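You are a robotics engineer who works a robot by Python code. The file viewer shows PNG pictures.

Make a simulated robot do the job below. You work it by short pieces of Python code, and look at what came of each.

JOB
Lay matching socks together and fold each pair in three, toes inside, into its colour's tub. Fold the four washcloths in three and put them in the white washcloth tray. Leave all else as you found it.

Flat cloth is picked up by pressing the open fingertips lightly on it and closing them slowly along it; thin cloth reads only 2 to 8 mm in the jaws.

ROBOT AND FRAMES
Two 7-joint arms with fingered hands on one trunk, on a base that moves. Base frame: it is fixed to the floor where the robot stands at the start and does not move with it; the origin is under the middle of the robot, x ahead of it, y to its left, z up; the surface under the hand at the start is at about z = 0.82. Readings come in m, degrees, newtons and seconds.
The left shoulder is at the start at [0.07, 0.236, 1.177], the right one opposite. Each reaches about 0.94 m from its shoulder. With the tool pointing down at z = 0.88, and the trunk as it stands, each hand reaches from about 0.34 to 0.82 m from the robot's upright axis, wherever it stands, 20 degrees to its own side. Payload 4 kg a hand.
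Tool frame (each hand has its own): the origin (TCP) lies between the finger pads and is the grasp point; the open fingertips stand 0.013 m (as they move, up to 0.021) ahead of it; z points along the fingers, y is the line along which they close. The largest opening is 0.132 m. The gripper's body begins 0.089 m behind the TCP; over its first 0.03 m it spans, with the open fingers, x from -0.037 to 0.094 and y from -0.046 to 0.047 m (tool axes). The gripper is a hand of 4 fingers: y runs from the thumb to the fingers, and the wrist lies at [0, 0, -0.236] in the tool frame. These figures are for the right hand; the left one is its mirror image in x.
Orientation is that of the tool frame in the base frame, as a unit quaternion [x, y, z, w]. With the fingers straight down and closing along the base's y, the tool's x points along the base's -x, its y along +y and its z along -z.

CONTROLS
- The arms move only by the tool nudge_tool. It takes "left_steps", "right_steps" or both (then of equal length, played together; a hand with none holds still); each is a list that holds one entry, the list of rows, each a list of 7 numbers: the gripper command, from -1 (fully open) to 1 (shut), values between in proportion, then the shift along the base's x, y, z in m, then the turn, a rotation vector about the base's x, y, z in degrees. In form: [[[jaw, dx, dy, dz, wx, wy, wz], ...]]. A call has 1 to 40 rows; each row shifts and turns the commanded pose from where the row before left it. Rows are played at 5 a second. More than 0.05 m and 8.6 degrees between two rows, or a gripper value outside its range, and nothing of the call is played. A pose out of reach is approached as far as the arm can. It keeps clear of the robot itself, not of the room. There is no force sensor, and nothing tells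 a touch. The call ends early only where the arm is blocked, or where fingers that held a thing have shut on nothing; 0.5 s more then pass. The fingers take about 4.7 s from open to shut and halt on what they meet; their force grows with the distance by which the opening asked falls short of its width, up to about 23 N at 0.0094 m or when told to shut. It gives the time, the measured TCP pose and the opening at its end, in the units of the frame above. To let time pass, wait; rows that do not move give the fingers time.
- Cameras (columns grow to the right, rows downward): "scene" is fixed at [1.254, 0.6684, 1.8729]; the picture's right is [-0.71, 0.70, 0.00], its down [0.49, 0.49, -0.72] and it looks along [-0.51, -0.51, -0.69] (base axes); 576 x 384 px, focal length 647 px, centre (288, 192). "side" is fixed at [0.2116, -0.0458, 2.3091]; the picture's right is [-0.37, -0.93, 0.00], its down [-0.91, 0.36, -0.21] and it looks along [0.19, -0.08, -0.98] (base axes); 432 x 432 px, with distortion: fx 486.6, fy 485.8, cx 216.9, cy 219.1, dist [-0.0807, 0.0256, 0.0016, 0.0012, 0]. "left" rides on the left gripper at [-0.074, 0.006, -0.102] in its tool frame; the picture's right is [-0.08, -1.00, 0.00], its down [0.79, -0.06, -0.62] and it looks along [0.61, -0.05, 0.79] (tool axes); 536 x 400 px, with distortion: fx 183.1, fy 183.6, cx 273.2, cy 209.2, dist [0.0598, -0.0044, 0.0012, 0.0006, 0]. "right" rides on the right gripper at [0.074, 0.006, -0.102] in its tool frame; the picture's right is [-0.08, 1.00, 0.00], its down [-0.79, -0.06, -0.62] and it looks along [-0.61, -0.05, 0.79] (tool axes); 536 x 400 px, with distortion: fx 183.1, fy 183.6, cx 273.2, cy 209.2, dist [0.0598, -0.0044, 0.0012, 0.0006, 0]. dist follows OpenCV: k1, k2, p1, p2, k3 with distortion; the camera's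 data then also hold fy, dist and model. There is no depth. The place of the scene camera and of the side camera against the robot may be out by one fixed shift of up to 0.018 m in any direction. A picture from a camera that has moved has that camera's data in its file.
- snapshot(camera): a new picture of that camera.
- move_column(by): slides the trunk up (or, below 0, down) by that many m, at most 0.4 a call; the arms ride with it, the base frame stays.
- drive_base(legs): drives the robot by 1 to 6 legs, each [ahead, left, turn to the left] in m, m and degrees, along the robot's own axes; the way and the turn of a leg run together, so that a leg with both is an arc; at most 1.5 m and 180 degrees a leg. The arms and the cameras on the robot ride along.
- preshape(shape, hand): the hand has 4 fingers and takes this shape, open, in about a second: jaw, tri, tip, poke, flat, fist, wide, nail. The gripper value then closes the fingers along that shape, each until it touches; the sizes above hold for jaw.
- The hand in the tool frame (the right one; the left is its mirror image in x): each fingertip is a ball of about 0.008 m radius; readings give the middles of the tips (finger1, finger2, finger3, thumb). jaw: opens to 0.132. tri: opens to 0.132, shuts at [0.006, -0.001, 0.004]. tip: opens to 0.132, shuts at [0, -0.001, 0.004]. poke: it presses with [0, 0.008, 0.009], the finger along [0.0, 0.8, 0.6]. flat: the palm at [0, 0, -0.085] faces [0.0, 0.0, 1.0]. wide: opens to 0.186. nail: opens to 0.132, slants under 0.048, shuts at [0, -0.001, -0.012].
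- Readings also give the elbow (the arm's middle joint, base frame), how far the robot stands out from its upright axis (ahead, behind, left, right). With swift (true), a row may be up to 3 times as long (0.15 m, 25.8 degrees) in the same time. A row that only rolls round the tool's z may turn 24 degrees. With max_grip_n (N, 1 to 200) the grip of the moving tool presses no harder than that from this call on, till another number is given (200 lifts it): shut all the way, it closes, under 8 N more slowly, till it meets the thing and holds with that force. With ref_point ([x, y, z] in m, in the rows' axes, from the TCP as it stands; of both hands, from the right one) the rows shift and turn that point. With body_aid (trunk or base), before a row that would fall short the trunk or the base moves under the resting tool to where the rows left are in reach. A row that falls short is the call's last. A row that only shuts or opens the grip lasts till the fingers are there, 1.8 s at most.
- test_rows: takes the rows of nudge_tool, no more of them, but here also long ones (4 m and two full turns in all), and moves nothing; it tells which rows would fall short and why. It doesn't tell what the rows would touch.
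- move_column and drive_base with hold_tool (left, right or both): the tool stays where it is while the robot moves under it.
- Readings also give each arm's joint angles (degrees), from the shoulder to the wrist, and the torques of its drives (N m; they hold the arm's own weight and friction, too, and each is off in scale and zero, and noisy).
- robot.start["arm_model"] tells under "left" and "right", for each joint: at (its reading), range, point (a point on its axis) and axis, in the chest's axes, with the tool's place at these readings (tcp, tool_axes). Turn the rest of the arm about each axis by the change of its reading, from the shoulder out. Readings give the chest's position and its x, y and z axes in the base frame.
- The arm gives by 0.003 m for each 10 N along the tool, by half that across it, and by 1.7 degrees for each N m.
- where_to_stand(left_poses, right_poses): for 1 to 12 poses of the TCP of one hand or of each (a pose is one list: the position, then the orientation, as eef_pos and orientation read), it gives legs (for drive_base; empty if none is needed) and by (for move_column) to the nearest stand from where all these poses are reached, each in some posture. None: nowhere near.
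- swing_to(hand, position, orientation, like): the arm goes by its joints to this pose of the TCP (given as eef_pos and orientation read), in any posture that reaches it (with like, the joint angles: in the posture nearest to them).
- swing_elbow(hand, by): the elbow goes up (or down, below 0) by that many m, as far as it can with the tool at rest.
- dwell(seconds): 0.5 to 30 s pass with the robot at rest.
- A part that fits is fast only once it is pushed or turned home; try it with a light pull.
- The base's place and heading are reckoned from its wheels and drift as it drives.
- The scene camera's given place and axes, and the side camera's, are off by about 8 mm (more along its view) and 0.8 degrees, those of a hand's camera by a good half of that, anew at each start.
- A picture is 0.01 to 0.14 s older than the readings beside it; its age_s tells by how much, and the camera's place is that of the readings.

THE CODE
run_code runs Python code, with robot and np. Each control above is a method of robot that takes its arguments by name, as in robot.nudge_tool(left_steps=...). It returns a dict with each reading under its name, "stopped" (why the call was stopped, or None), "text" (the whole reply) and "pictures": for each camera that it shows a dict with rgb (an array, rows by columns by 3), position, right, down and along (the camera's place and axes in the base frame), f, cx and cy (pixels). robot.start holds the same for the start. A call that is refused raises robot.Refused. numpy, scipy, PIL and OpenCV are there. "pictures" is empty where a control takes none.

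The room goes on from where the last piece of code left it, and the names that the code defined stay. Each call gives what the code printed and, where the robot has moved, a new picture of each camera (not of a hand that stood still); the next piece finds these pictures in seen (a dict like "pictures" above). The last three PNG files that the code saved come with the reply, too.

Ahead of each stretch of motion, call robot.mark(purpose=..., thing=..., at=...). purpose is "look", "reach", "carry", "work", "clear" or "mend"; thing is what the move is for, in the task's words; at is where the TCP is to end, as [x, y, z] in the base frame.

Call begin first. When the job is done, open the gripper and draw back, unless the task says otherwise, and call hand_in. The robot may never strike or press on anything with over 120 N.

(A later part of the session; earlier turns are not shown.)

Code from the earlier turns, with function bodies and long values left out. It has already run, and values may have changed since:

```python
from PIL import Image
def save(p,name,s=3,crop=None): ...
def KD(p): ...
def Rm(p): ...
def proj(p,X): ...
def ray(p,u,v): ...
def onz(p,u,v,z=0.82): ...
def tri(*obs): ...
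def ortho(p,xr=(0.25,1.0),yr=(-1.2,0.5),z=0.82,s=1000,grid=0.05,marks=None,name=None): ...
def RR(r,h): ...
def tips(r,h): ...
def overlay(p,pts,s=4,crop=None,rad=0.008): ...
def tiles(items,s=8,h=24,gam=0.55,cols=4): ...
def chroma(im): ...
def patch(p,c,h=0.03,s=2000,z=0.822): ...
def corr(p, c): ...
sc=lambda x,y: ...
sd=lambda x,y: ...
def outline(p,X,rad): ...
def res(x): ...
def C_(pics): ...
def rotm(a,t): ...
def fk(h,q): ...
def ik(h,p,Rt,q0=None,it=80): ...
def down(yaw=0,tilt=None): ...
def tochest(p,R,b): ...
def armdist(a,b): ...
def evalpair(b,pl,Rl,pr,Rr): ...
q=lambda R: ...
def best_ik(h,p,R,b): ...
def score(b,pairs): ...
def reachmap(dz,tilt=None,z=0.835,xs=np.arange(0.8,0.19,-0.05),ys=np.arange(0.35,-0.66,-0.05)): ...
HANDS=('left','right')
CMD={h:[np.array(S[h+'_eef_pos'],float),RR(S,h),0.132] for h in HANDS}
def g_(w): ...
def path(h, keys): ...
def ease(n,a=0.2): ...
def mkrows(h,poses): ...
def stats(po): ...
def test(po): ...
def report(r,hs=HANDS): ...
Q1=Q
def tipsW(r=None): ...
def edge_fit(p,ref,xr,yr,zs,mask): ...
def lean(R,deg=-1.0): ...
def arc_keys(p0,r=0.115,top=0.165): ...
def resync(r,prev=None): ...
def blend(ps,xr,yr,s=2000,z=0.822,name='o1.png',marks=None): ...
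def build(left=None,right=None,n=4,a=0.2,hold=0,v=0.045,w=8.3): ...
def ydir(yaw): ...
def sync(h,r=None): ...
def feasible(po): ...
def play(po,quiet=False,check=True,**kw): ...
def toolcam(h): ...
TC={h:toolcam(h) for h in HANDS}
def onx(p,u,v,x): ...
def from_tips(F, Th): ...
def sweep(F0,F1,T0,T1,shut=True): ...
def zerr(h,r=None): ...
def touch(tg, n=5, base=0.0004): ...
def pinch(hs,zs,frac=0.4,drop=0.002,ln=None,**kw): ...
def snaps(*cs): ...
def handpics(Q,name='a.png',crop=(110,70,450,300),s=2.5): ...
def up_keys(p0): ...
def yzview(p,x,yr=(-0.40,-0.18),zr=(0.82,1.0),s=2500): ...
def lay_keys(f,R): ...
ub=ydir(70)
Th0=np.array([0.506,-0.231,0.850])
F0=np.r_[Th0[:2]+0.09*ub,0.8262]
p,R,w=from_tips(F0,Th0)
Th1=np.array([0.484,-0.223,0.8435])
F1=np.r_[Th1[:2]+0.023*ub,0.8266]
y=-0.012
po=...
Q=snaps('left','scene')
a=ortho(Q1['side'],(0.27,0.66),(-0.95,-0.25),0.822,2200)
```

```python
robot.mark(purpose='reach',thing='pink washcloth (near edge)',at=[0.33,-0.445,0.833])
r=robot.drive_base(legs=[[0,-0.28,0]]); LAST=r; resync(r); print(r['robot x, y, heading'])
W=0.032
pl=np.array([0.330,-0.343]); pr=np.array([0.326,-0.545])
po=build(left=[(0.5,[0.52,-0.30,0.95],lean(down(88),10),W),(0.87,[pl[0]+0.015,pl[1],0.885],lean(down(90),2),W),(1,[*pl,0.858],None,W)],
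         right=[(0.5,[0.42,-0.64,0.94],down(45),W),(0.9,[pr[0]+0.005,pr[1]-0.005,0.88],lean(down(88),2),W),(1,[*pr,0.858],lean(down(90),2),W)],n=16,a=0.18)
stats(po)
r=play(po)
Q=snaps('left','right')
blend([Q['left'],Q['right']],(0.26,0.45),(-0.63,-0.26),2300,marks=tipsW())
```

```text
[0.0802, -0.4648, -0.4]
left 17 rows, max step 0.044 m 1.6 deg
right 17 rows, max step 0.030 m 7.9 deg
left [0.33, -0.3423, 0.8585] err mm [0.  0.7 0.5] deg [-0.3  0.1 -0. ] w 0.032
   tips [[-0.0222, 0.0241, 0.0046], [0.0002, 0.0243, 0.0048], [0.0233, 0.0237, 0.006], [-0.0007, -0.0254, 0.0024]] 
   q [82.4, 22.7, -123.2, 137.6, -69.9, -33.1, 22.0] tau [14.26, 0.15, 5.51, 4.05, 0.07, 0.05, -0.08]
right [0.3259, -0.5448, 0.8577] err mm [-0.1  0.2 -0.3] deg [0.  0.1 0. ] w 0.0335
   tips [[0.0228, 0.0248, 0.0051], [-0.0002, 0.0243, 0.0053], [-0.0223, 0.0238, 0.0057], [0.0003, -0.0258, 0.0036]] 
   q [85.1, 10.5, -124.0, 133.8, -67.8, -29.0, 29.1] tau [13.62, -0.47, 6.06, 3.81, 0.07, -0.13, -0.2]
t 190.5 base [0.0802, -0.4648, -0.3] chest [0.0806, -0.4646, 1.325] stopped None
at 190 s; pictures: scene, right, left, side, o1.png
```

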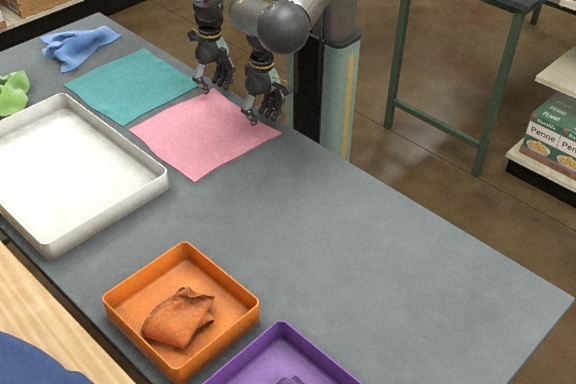

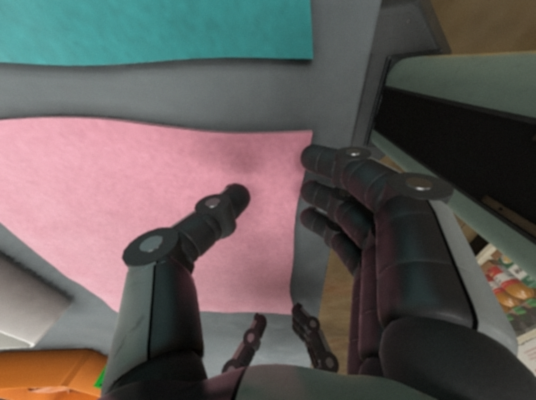

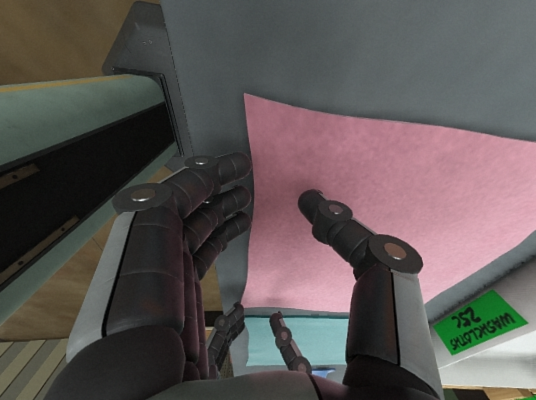

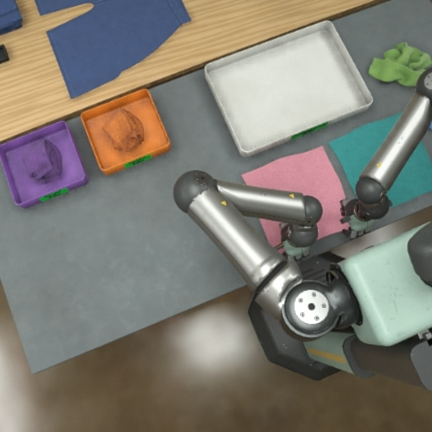

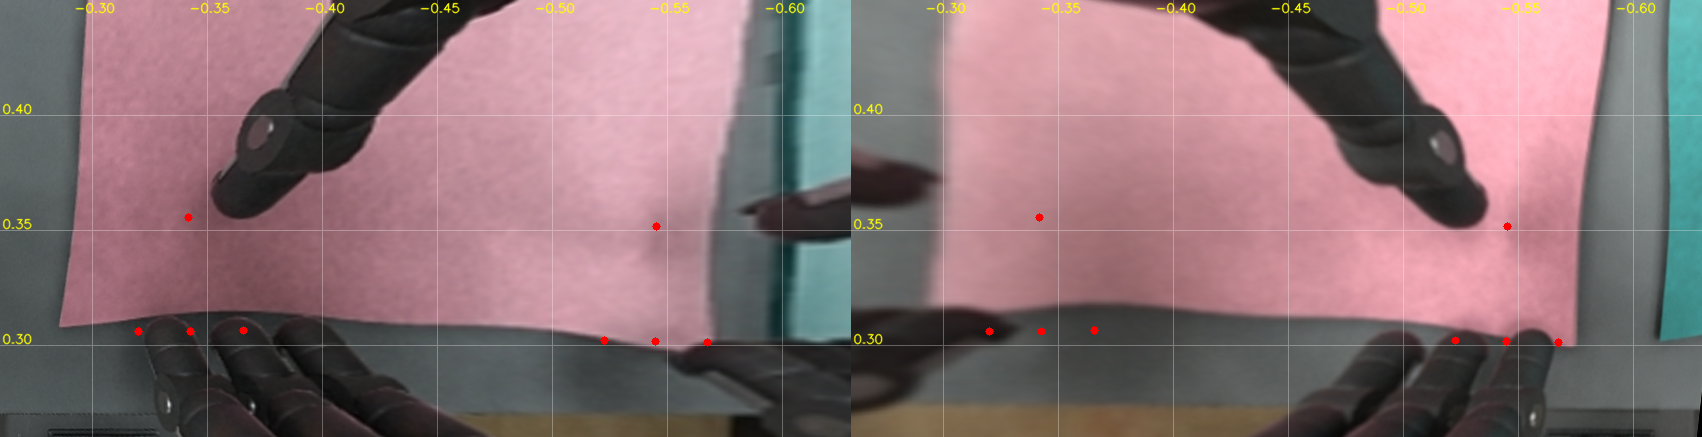

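```python
def pinch(hs,zs,frac=0.5,drop=0.002,wend=0.0,**kw):
    # frac>0: the thumb rests and the fingers sweep; frac<0: the fingers rest
    ks={};n=0
    for h in hs:
        p,R,w=CMD[h]; y=R.apply([0,1,0]); y[2]=0; y/=np.linalg.norm(y)
        p1=p-y*w*(frac[h] if isinstance(frac,dict) else frac); p1[2]=zs[h]-drop
        ks[h]=[(0.1,[p[0],p[1],zs[h]],None,w),(1,p1,None,wend)]; n=max(n,int(w/0.005)+2)
    return play(build(n=n,a=0,hold=2,**ks),**kw)
zs=touch({'left':([0.3275,-0.328],0.8315,lean(down(91),2),0.031),'right':([0.3195,-0.537],0.8325,lean(down(85),2),0.031)})
r=pinch(HANDS,zs,frac=0.5,drop=0.0015,wend=0.0012)
Q=snaps('left','right','scene'); handpics(Q,s=2.5,crop=(130,70,430,350))
```

```text
touch {'left': (np.float64(0.8315), np.float64(2.6), 13.05), 'right': (np.float64(0.8325), np.float64(1.4), 11.14)}
left [0.3423, -0.3282, 0.8326] err mm [-0.7 -0.5  2. ] deg [-0.3  0.1  0.2] w 0.0098
   tips [[-0.0224, 0.0071, 0.0026], [0.0001, 0.0134, 0.0033], [0.0228, 0.0091, 0.0043], [-0.0001, -0.0081, 0.0007]] 
   q [79.8, 27.6, -124.7, 133.1, -65.5, -35.0, 12.7] tau [14.6, 1.58, 4.62, 3.41, -0.49, -0.05, -0.05]
right [0.3338, -0.5373, 0.8325] err mm [-1.1  1.1  2.1] deg [ 0.   0.1 -0.2] w 0.0095
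   tips [[0.023, 0.0054, 0.0019], [-0.0001, 0.0124, 0.0039], [-0.0233, 0.0059, 0.0023], [0.0003, -0.0062, -0.0001]] 
   q [81.8, 10.6, -124.8, 128.3, -65.9, -30.0, 29.1] tau [12.95, 0.22, 4.35, 2.87, -0.53, -0.36, -0.16]
t 194.6 base [0.0802, -0.4648, -0.3] chest [0.0797, -0.4644, 1.3252] stopped None
at 195 s; pictures: scene, right, left, side, a.png
```

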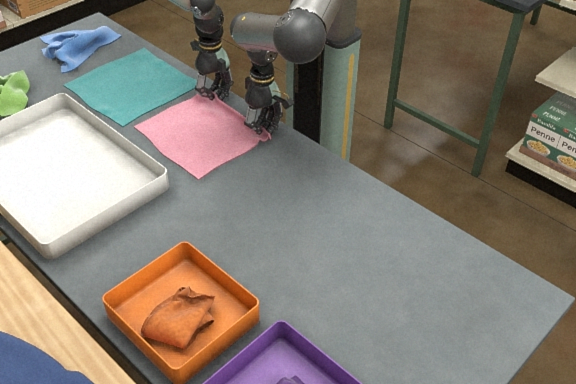

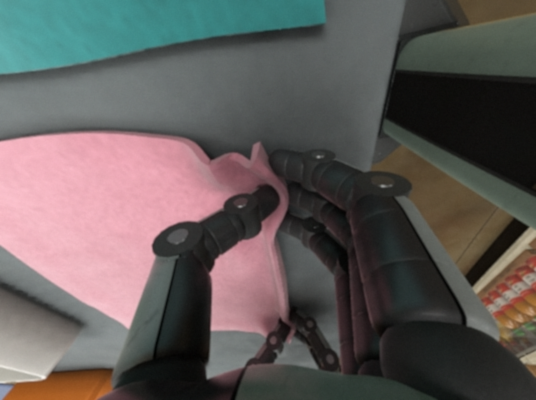

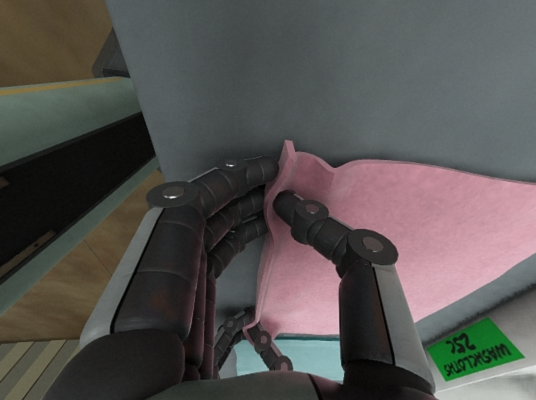

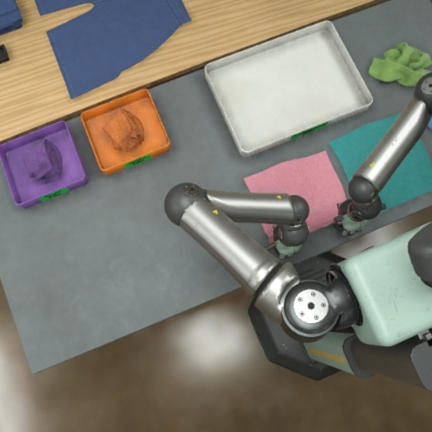

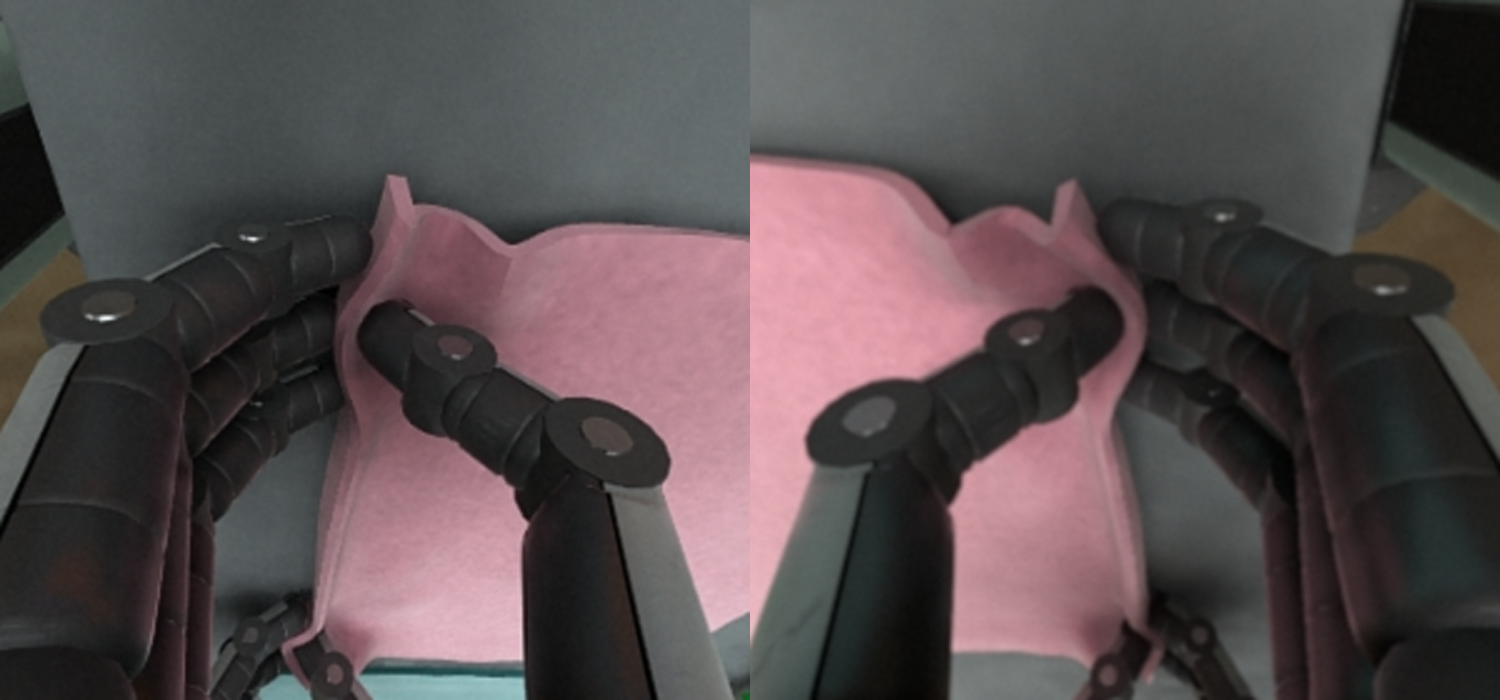

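```python
Q=snaps('left','right','scene','side')
blend([Q['left'],Q['right']],(0.28,0.64),(-0.63,-0.26),2200,z=0.824,marks=tipsW())
blend([Q['scene'],Q['side']],(0.28,0.64),(-0.63,-0.26),2200,z=0.824,name='o2.png')
print(np.round(onx(TC['left'],289,141,-0.04),3),np.round(onx(TC['left'],265,205,0.0),3))
```

```text
[-0.04  -0.005  0.003] [ 0.     0.006 -0.003]
at 195 s; pictures: o1.png, o2.png
```

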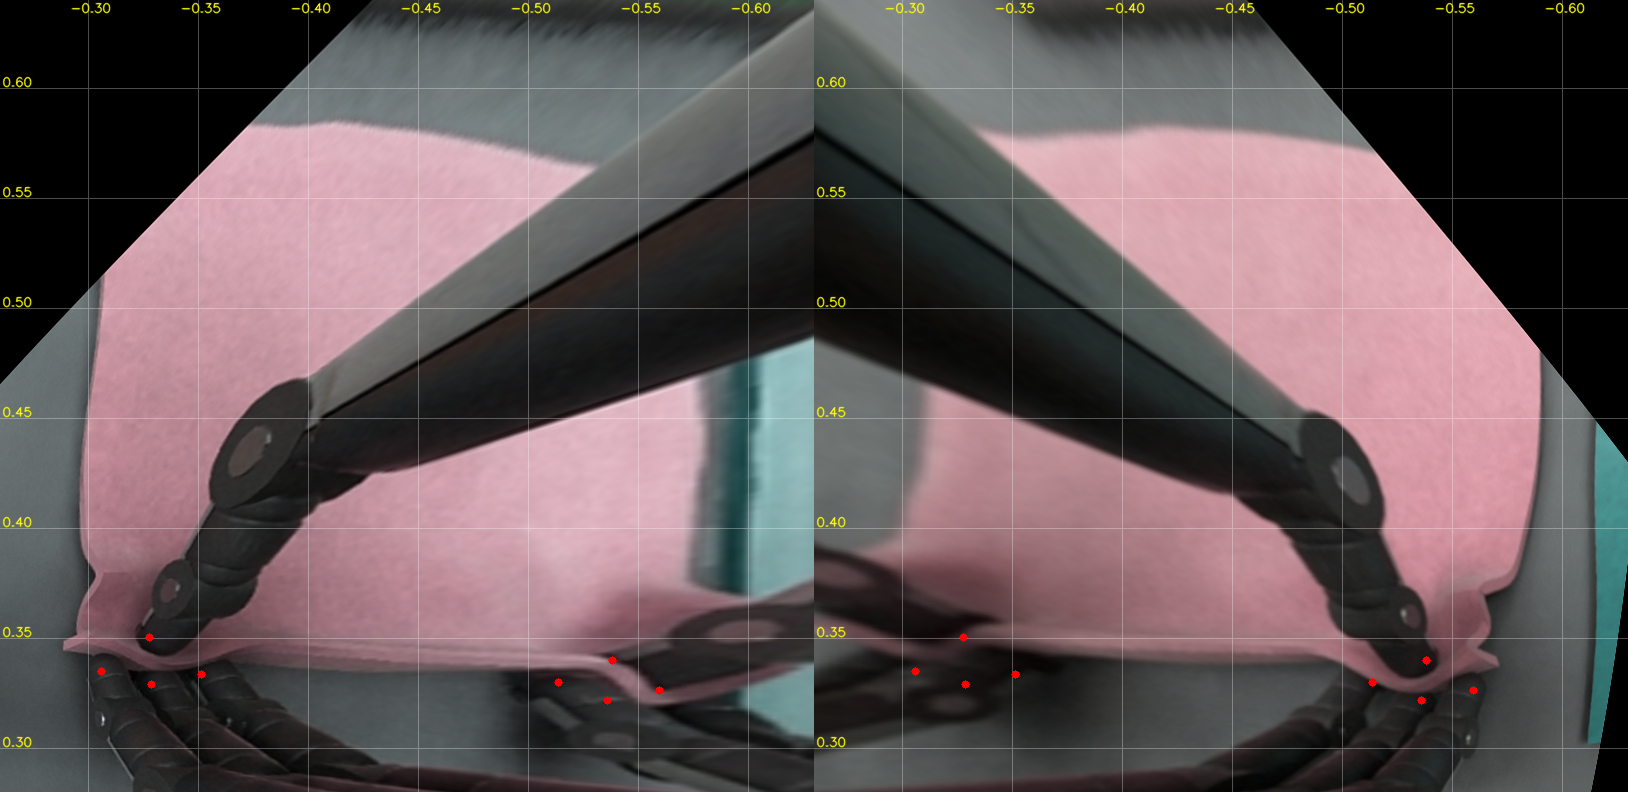

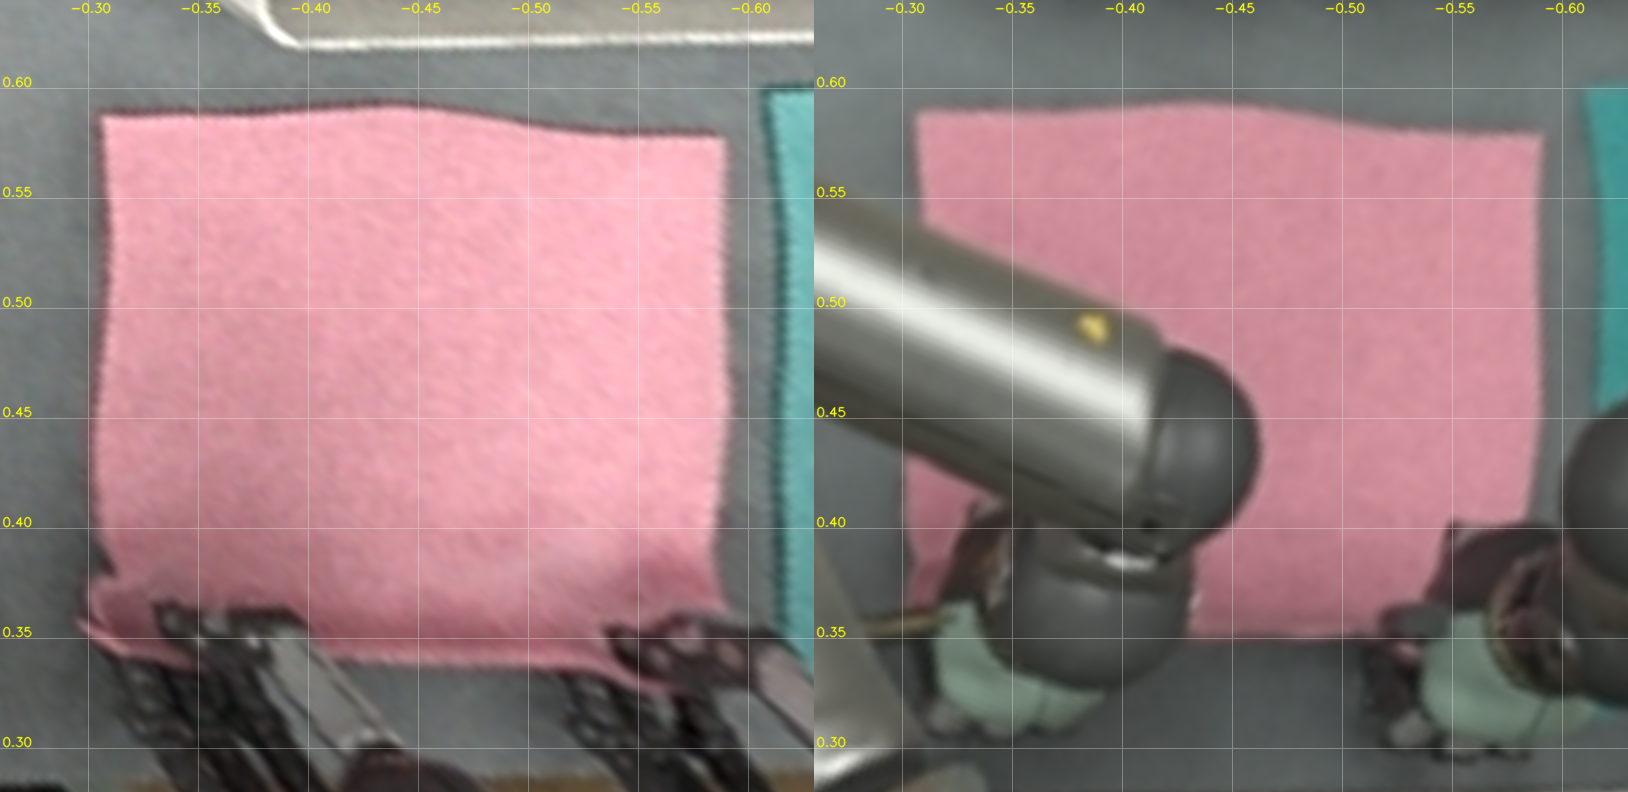

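```python
handpics(Q,s=6,crop=(215,125,350,345))
save(Q['scene'],'c.png',12,(185,75,295,155))
```

```text
at 195 s; pictures: a.png, c.png
```

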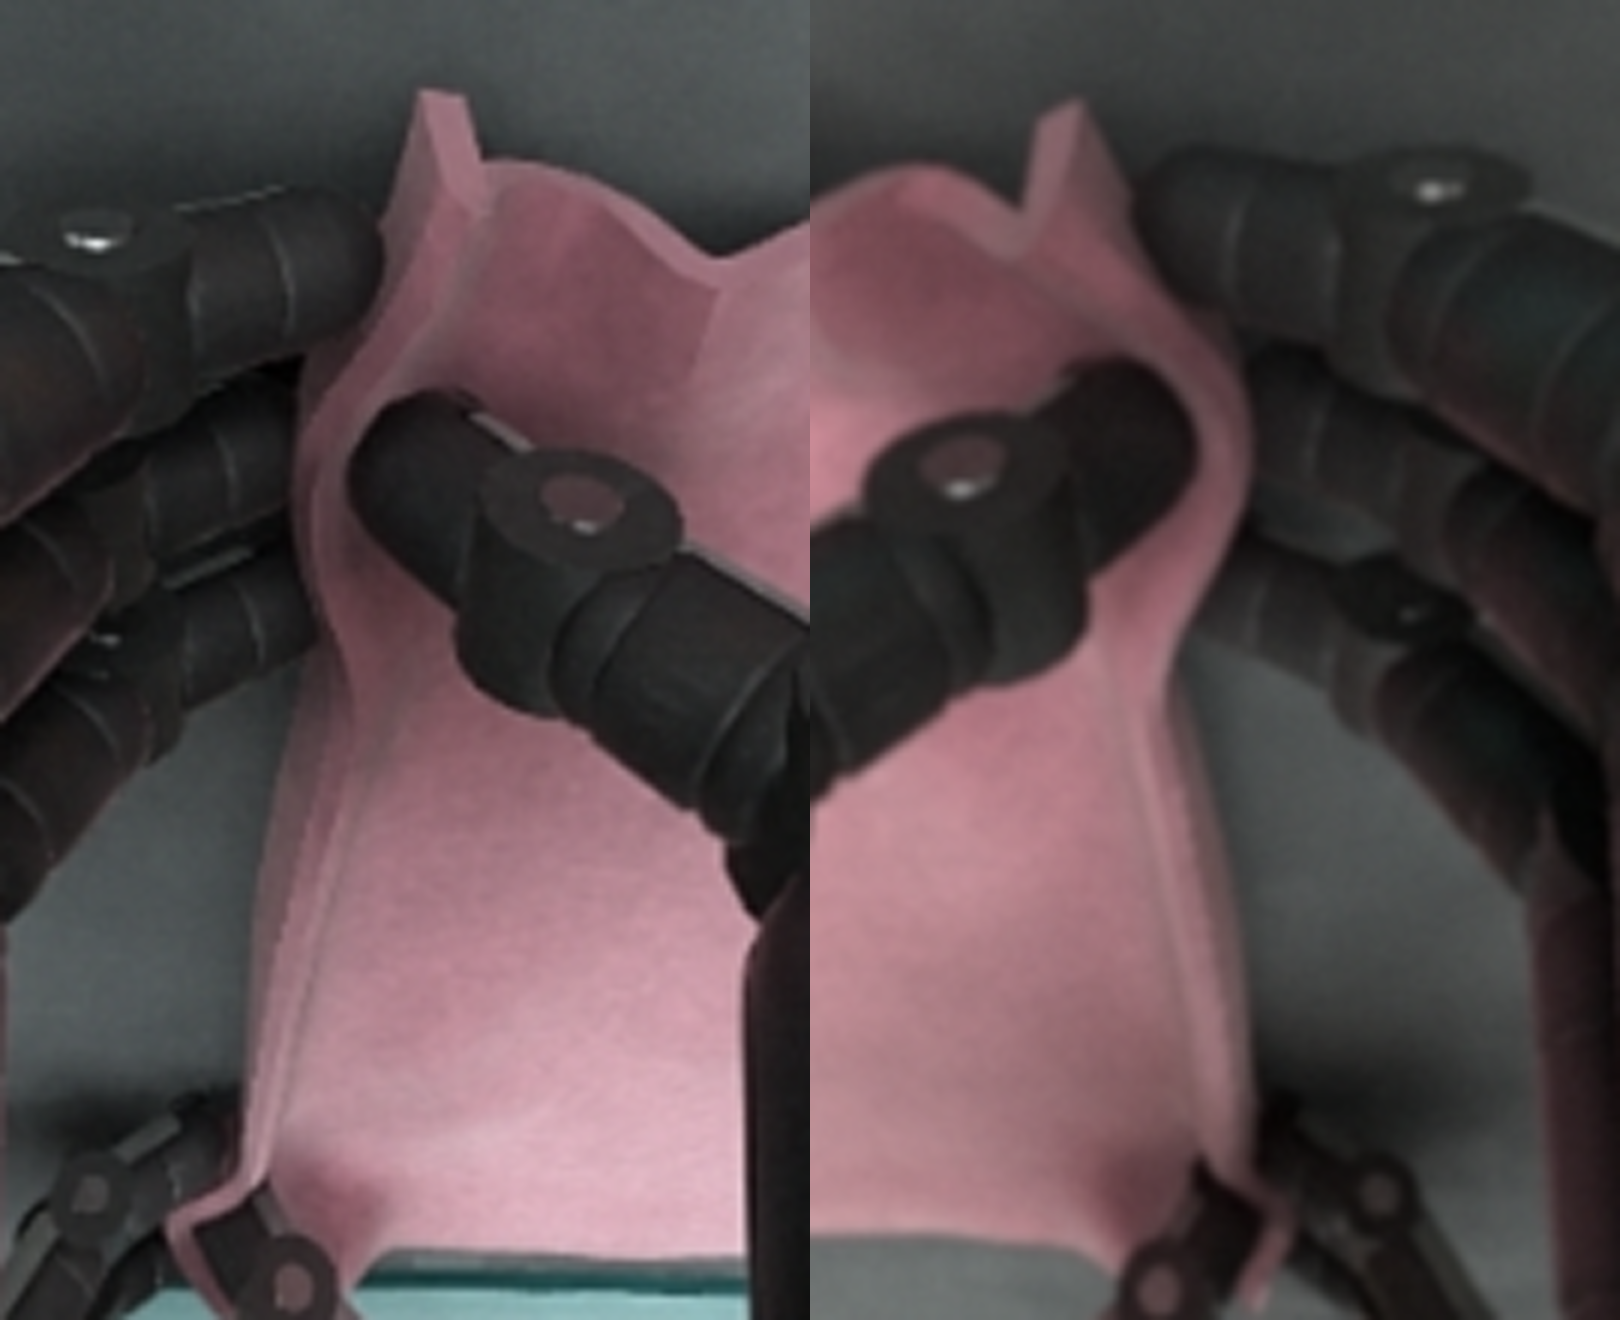

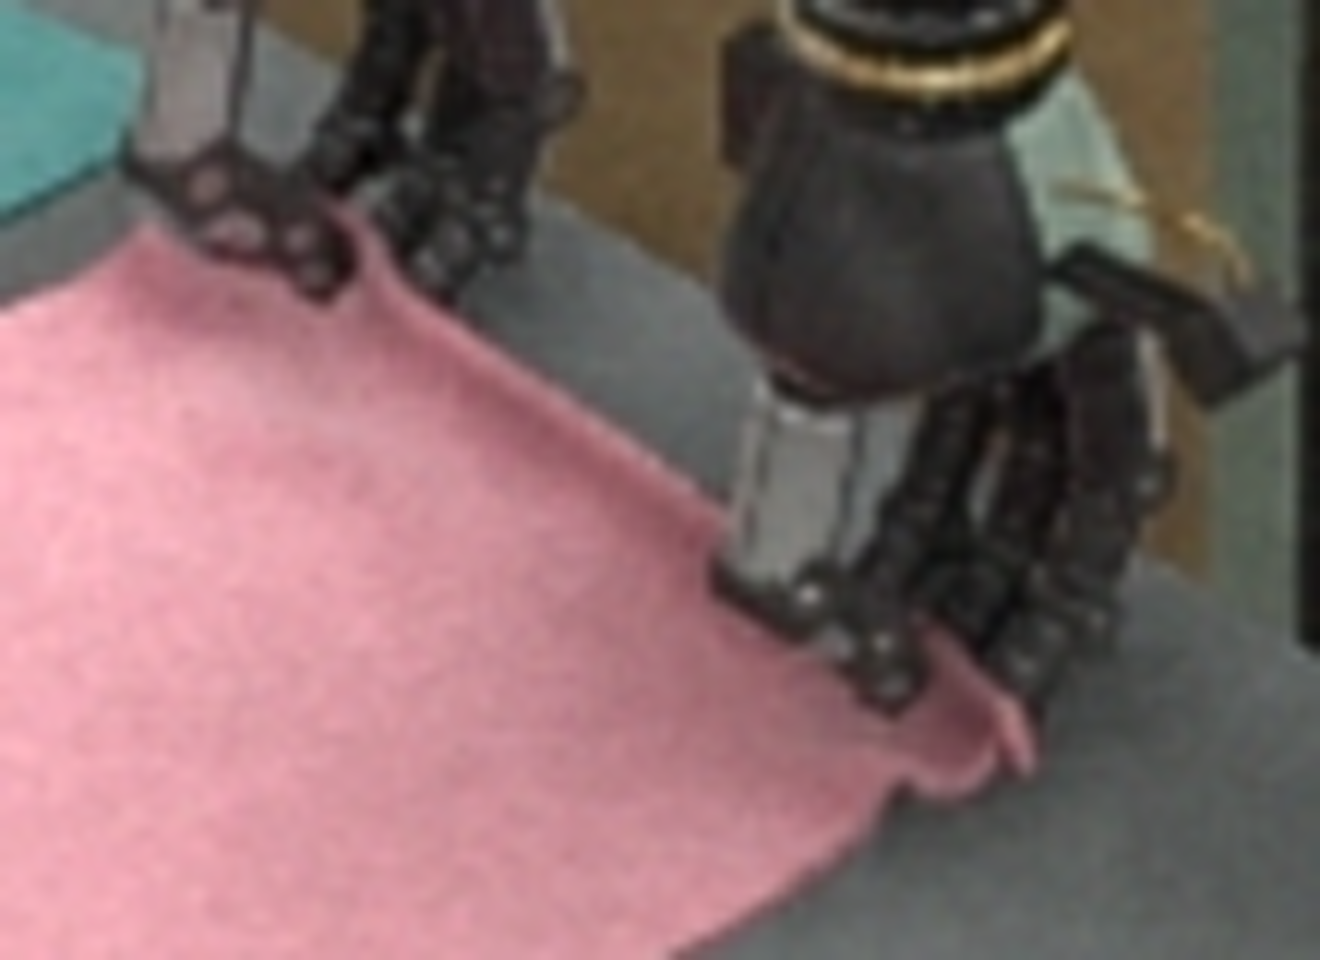

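```python
def foldkeys(h,dx,zpk,zend,l0,l1,yaw1=None,dy=0):
    p,R,w=CMD[h]; yv=R.apply([0,1,0]); yaw=np.degrees(np.arctan2(-yv[0],yv[1])); yaw1=yaw if yaw1 is None else yaw1
    ks=[]
    for s,fx,z in((0.22,0.1,p[2]+0.55*(zpk-p[2])),(0.5,0.48,zpk),(0.78,0.85,zend+0.6*(zpk-zend)),(1,1,zend)):
        ks.append((s,[p[0]+fx*dx,p[1]+fx*dy,z],lean(down(yaw+(yaw1-yaw)*s),l0+(l1-l0)*s),None))
    return ks
robot.mark(purpose='work',thing='fold the near third of the pink washcloth',at=[0.44,-0.435,0.845])
po=build(left=foldkeys('left',0.444-CMD['left'][0][0],0.877,0.846,2,-22,90,dy=-0.003),right=foldkeys('right',0.434-CMD['right'][0][0],0.877,0.846,2,-22,88,dy=-0.005),n=12,a=0.2)
r=play(po)
Q=snaps('left','right','scene'); handpics(Q,s=2.5,crop=(130,70,430,350)); save(Q['scene'],'c.png',7,(120,70,290,190))
```

```text
left [0.4441, -0.3313, 0.8481] err mm [ 0.1 -0.6  2.1] deg [-0.1  0.   0.2] w 0.005
   tips [[-0.0232, 0.0048, 0.0026], [-0.0006, 0.0126, 0.0056], [0.0228, 0.0086, 0.0049], [0.0005, -0.0069, 0.0011]] 
   q [85.5, 26.7, -118.3, 102.0, -66.7, 11.1, -15.7] tau [18.27, 1.64, 6.14, 0.89, -1.04, 0.17, -0.02]
right [0.4335, -0.5424, 0.848] err mm [-0.5  1.   2. ] deg [ 0.2  0.1 -0.2] w 0.0042
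   tips [[0.0231, 0.0023, 0.0011], [-0.0007, 0.0128, 0.006], [-0.0231, 0.0047, 0.0033], [-0.0005, -0.0066, 0.0006]] 
   q [86.5, 17.7, -119.9, 100.3, -62.5, 13.2, -7.1] tau [16.25, -0.03, 5.73, 1.25, -0.92, 0.04, -0.2]
t 197.4 base [0.0802, -0.4648, -0.3] chest [0.0812, -0.4648, 1.3253] stopped None
at 197 s; pictures: scene, right, left, side, a.png, c.png
```

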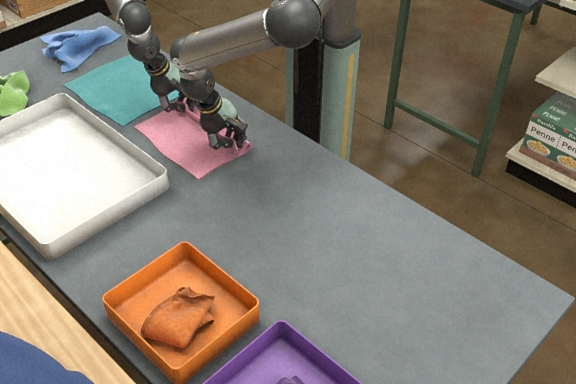

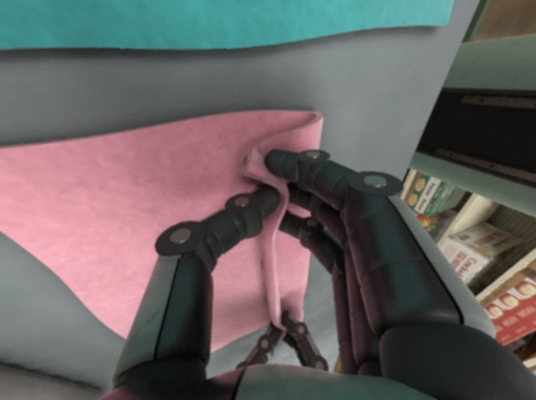

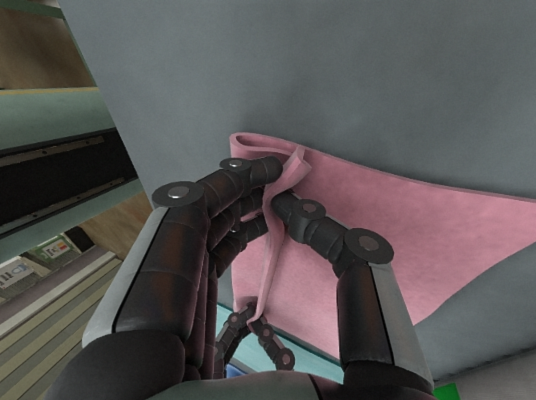

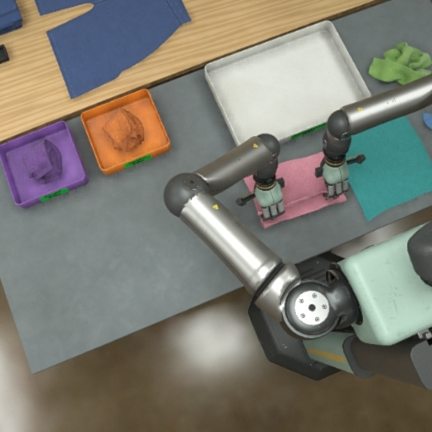

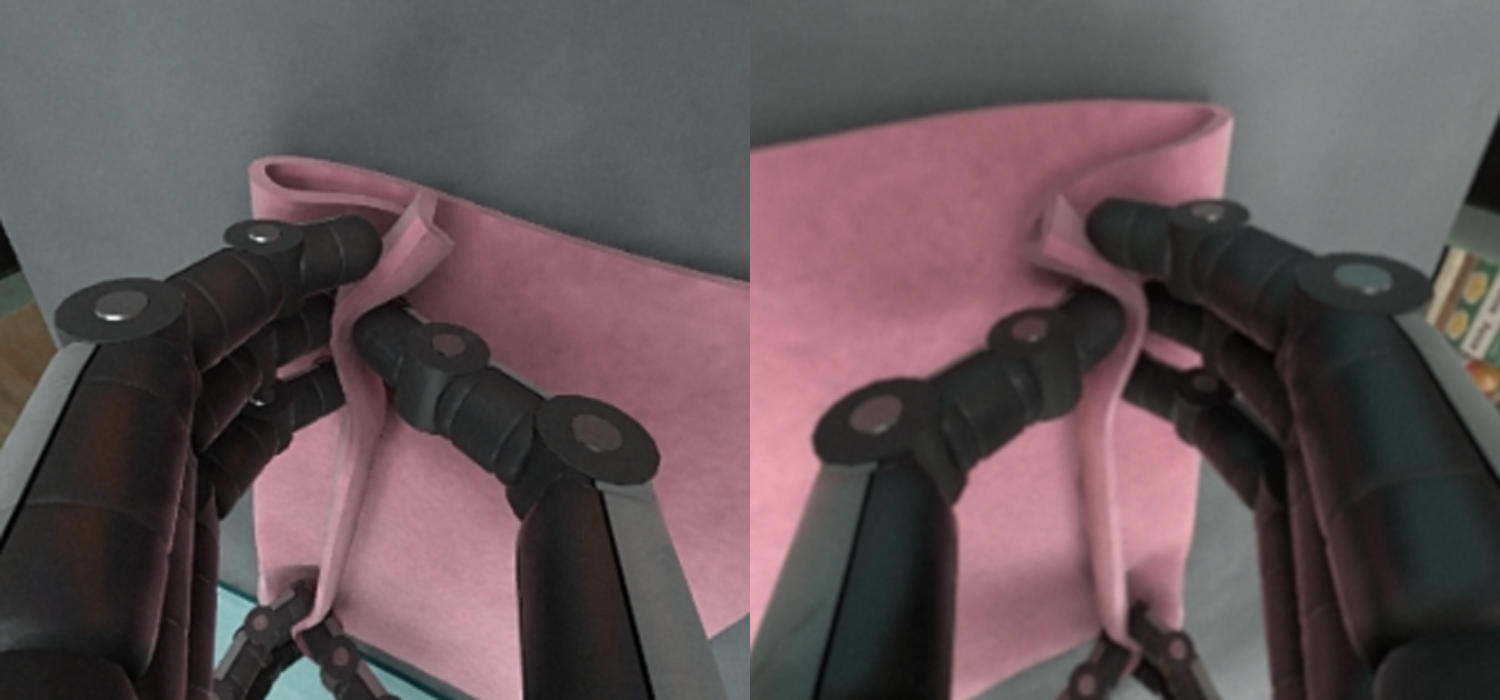

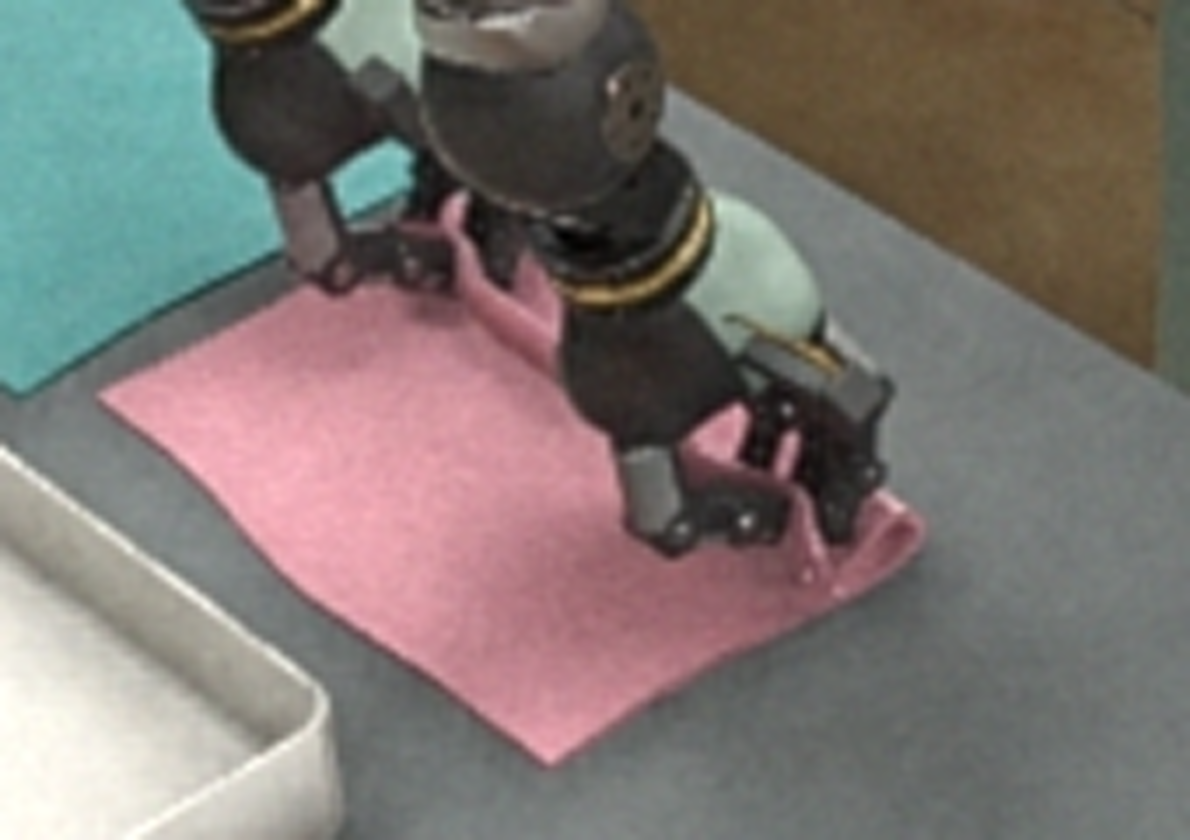

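```python
def strokekeys(h,d,z,ln,w=0.022,yaw=90):
    p=CMD[h][0]; sg=np.sign(d)
    return [(0.3,[p[0]+sg*0.008,p[1],z+0.003],lean(down(yaw),0.2*ln),w),(0.42,[p[0]+sg*0.02,p[1],z],lean(down(yaw),ln),w),(0.85,[p[0]+d,p[1],z],None,w),(1,[p[0]+d+sg*0.012,p[1],z+0.025],None,w+0.004)]
r=play(build(left=strokekeys('left',0.062,0.8455,6),right=strokekeys('right',0.062,0.8455,6),n=14,a=0.15))
Q=snaps('left','right','scene'); handpics(Q,s=2.5,crop=(80,70,460,350)); save(Q['scene'],'c.png',7,(120,70,290,190))
blend([Q['left'],Q['right']],(0.34,0.64),(-0.63,-0.26),2200,z=0.824,marks=tipsW())
```

```text
left [0.5179, -0.3302, 0.8714] err mm [-0.1  0.5  0.9] deg [-0.  -0.   0.2] w 0.0249
   tips [[-0.0229, 0.0213, 0.0045], [0.0001, 0.0212, 0.0046], [0.0223, 0.0199, 0.0055], [0.0004, -0.0223, 0.0045]] 
   q [90.3, 30.5, -118.7, 114.8, -62.8, -17.5, -7.9] tau [18.38, 0.83, 7.83, 1.9, 0.09, -0.15, -0.05]
right [0.5076, -0.5427, 0.8703] err mm [-0.4  0.7 -0.2] deg [-0.   0.2  0. ] w 0.023
   tips [[0.0237, 0.0204, 0.0045], [0.0001, 0.0211, 0.0048], [-0.023, 0.0206, 0.0059], [0.0003, -0.0216, 0.004]] 
   q [92.6, 18.3, -121.3, 112.2, -60.6, -14.8, 0.4] tau [16.16, -0.71, 7.15, 1.17, 0.07, -0.26, -0.11]
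t 200.7 base [0.0802, -0.4648, -0.3] chest [0.0816, -0.4646, 1.3261] stopped None
at 201 s; pictures: scene, right, left, side, a.png, c.png, o1.png
```

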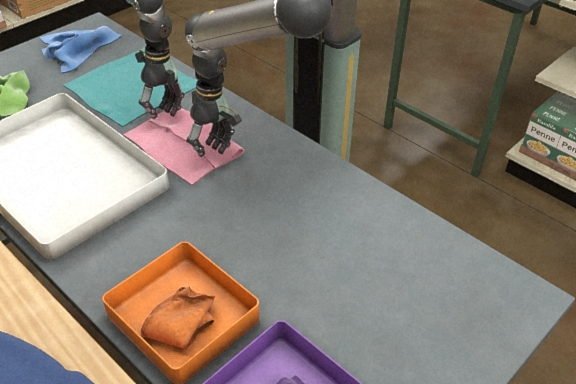

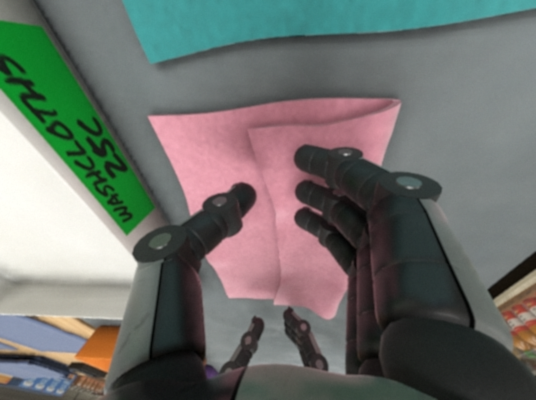

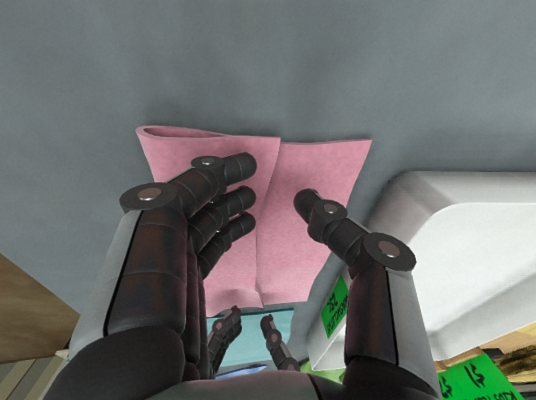

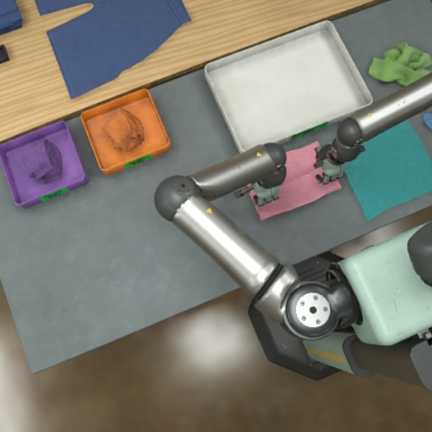

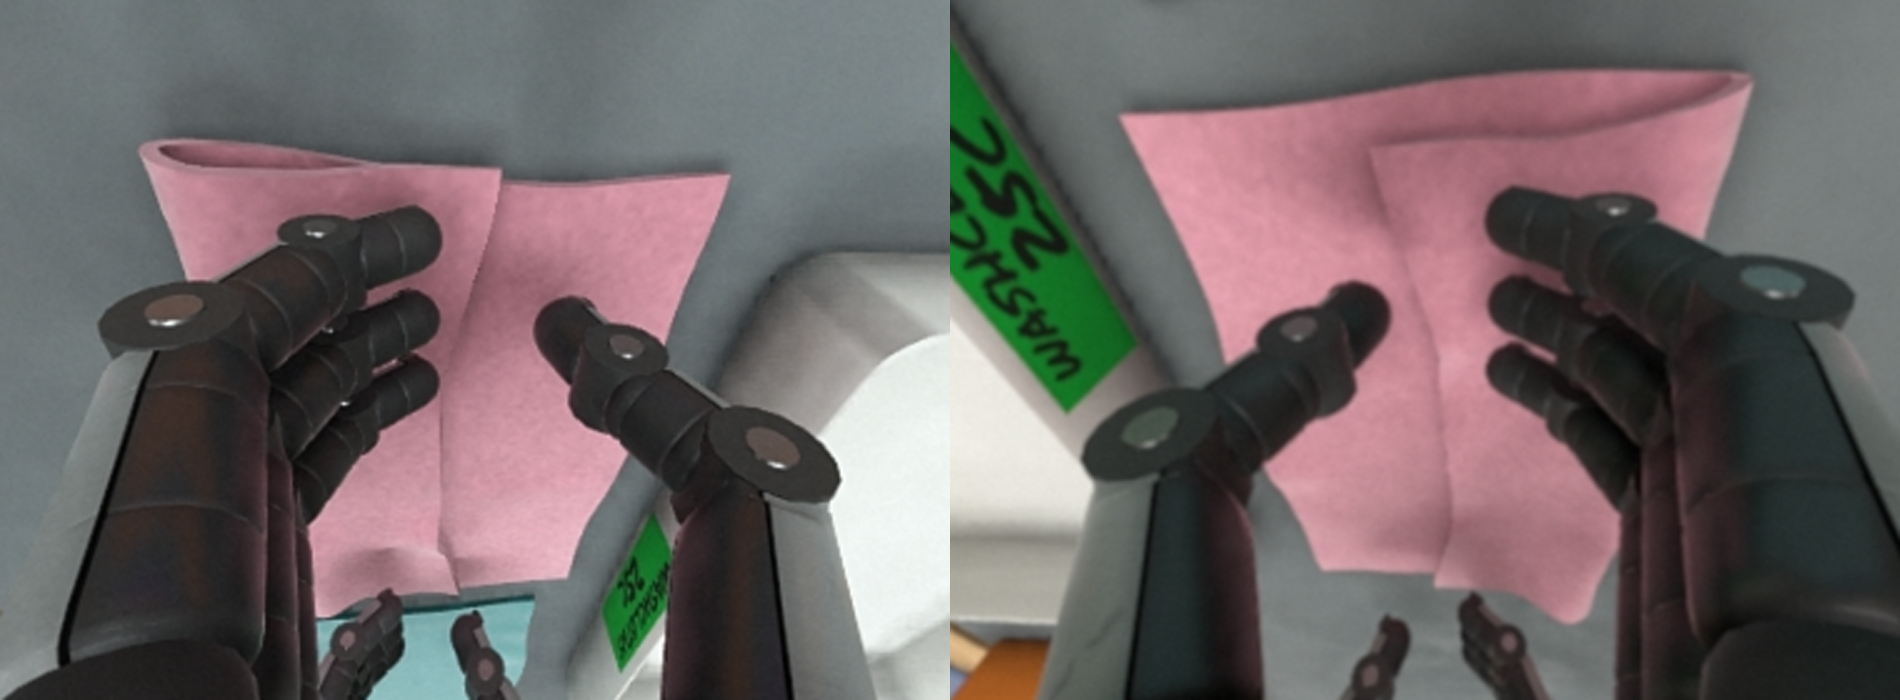

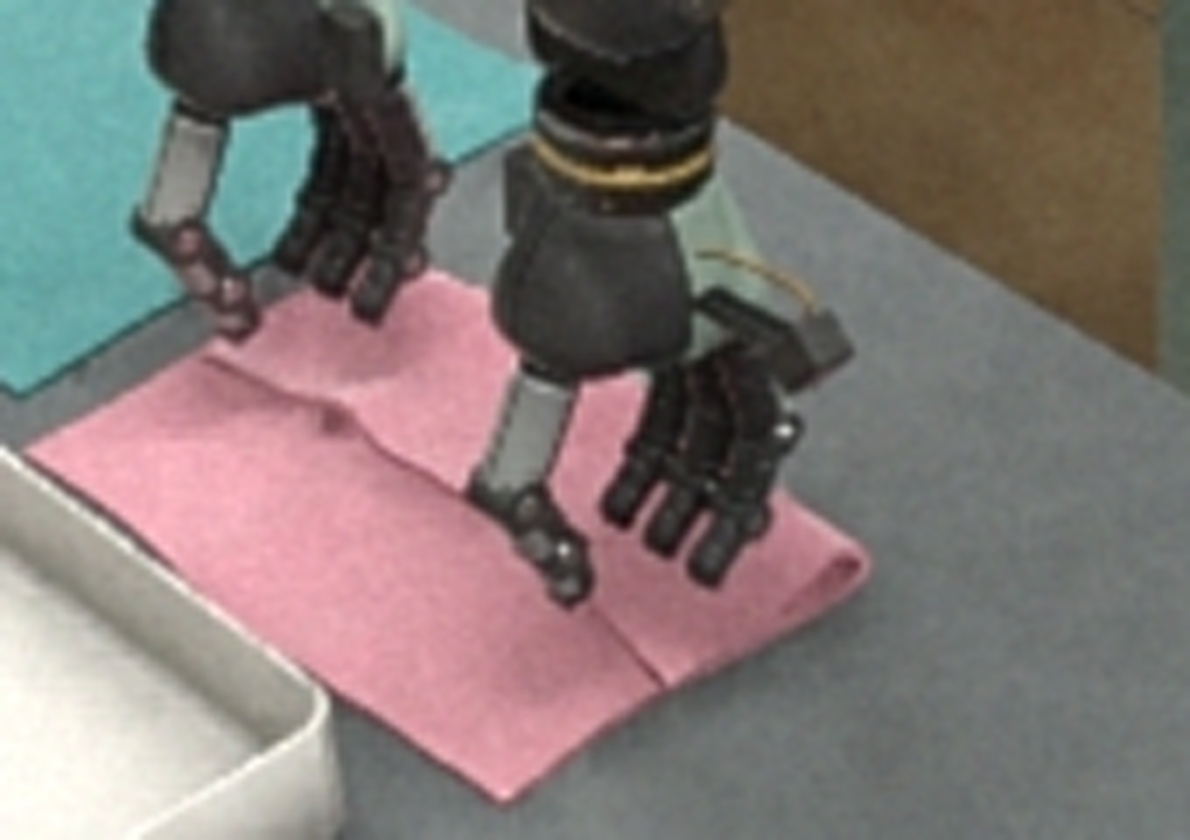

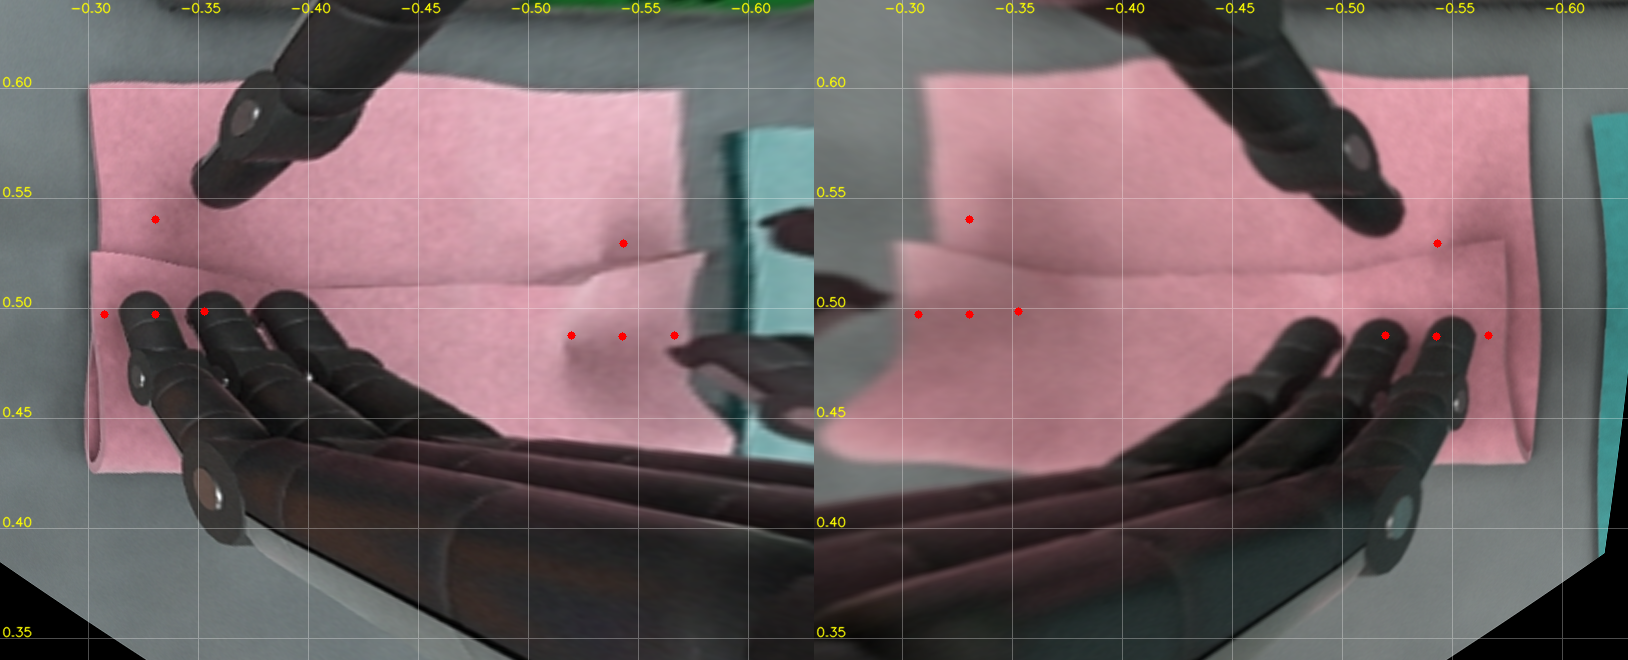

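```python
W=0.027
robot.mark(purpose='reach',thing='pink washcloth (far edge)',at=[0.572,-0.44,0.835])
pl=np.array([0.5715,-0.338]); pr=np.array([0.5745,-0.546])
R=lean(down(90),-1.5)
play(build(left=[(0.7,[pl[0]-0.003,pl[1],0.86],R,W),(1,[*pl,0.8335],R,W)],right=[(0.7,[pr[0]-0.003,pr[1],0.86],R,W),(1,[*pr,0.8345],R,W)],n=7,a=0.3))
Q=snaps('left','right'); handpics(Q,s=2.5,crop=(100,70,460,350),name='d.png')
```

```text
left [0.571, -0.3384, 0.8355] err mm [-0.5 -0.4  2. ] deg [-0.1 -0.3  0.2] w 0.0268
   tips [[-0.0229, 0.0213, 0.0045], [0.0001, 0.0212, 0.0046], [0.0229, 0.0215, 0.0045], [0.0005, -0.0234, 0.0044]] 
   q [87.4, 23.9, -119.4, 94.0, -60.1, -3.5, -19.8] tau [18.36, 0.45, 6.74, 0.36, 0.11, 0.18, -0.14]
right [0.5741, -0.5458, 0.8374] err mm [-0.4  0.2  2.9] deg [-0.  -0.2  0. ] w 0.0254
   tips [[0.0231, 0.0204, 0.0052], [-0.0003, 0.0227, 0.0047], [-0.0231, 0.0216, 0.0064], [0.0003, -0.0216, 0.004]] 
   q [88.8, 14.9, -121.5, 89.7, -58.5, 0.1, -15.6] tau [16.0, -1.63, 6.58, 0.15, 0.45, -0.29, -0.18]
t 202.4 base [0.0802, -0.4648, -0.4] chest [0.0802, -0.4647, 1.3252] stopped None
at 202 s; pictures: scene, right, left, side, d.png
```

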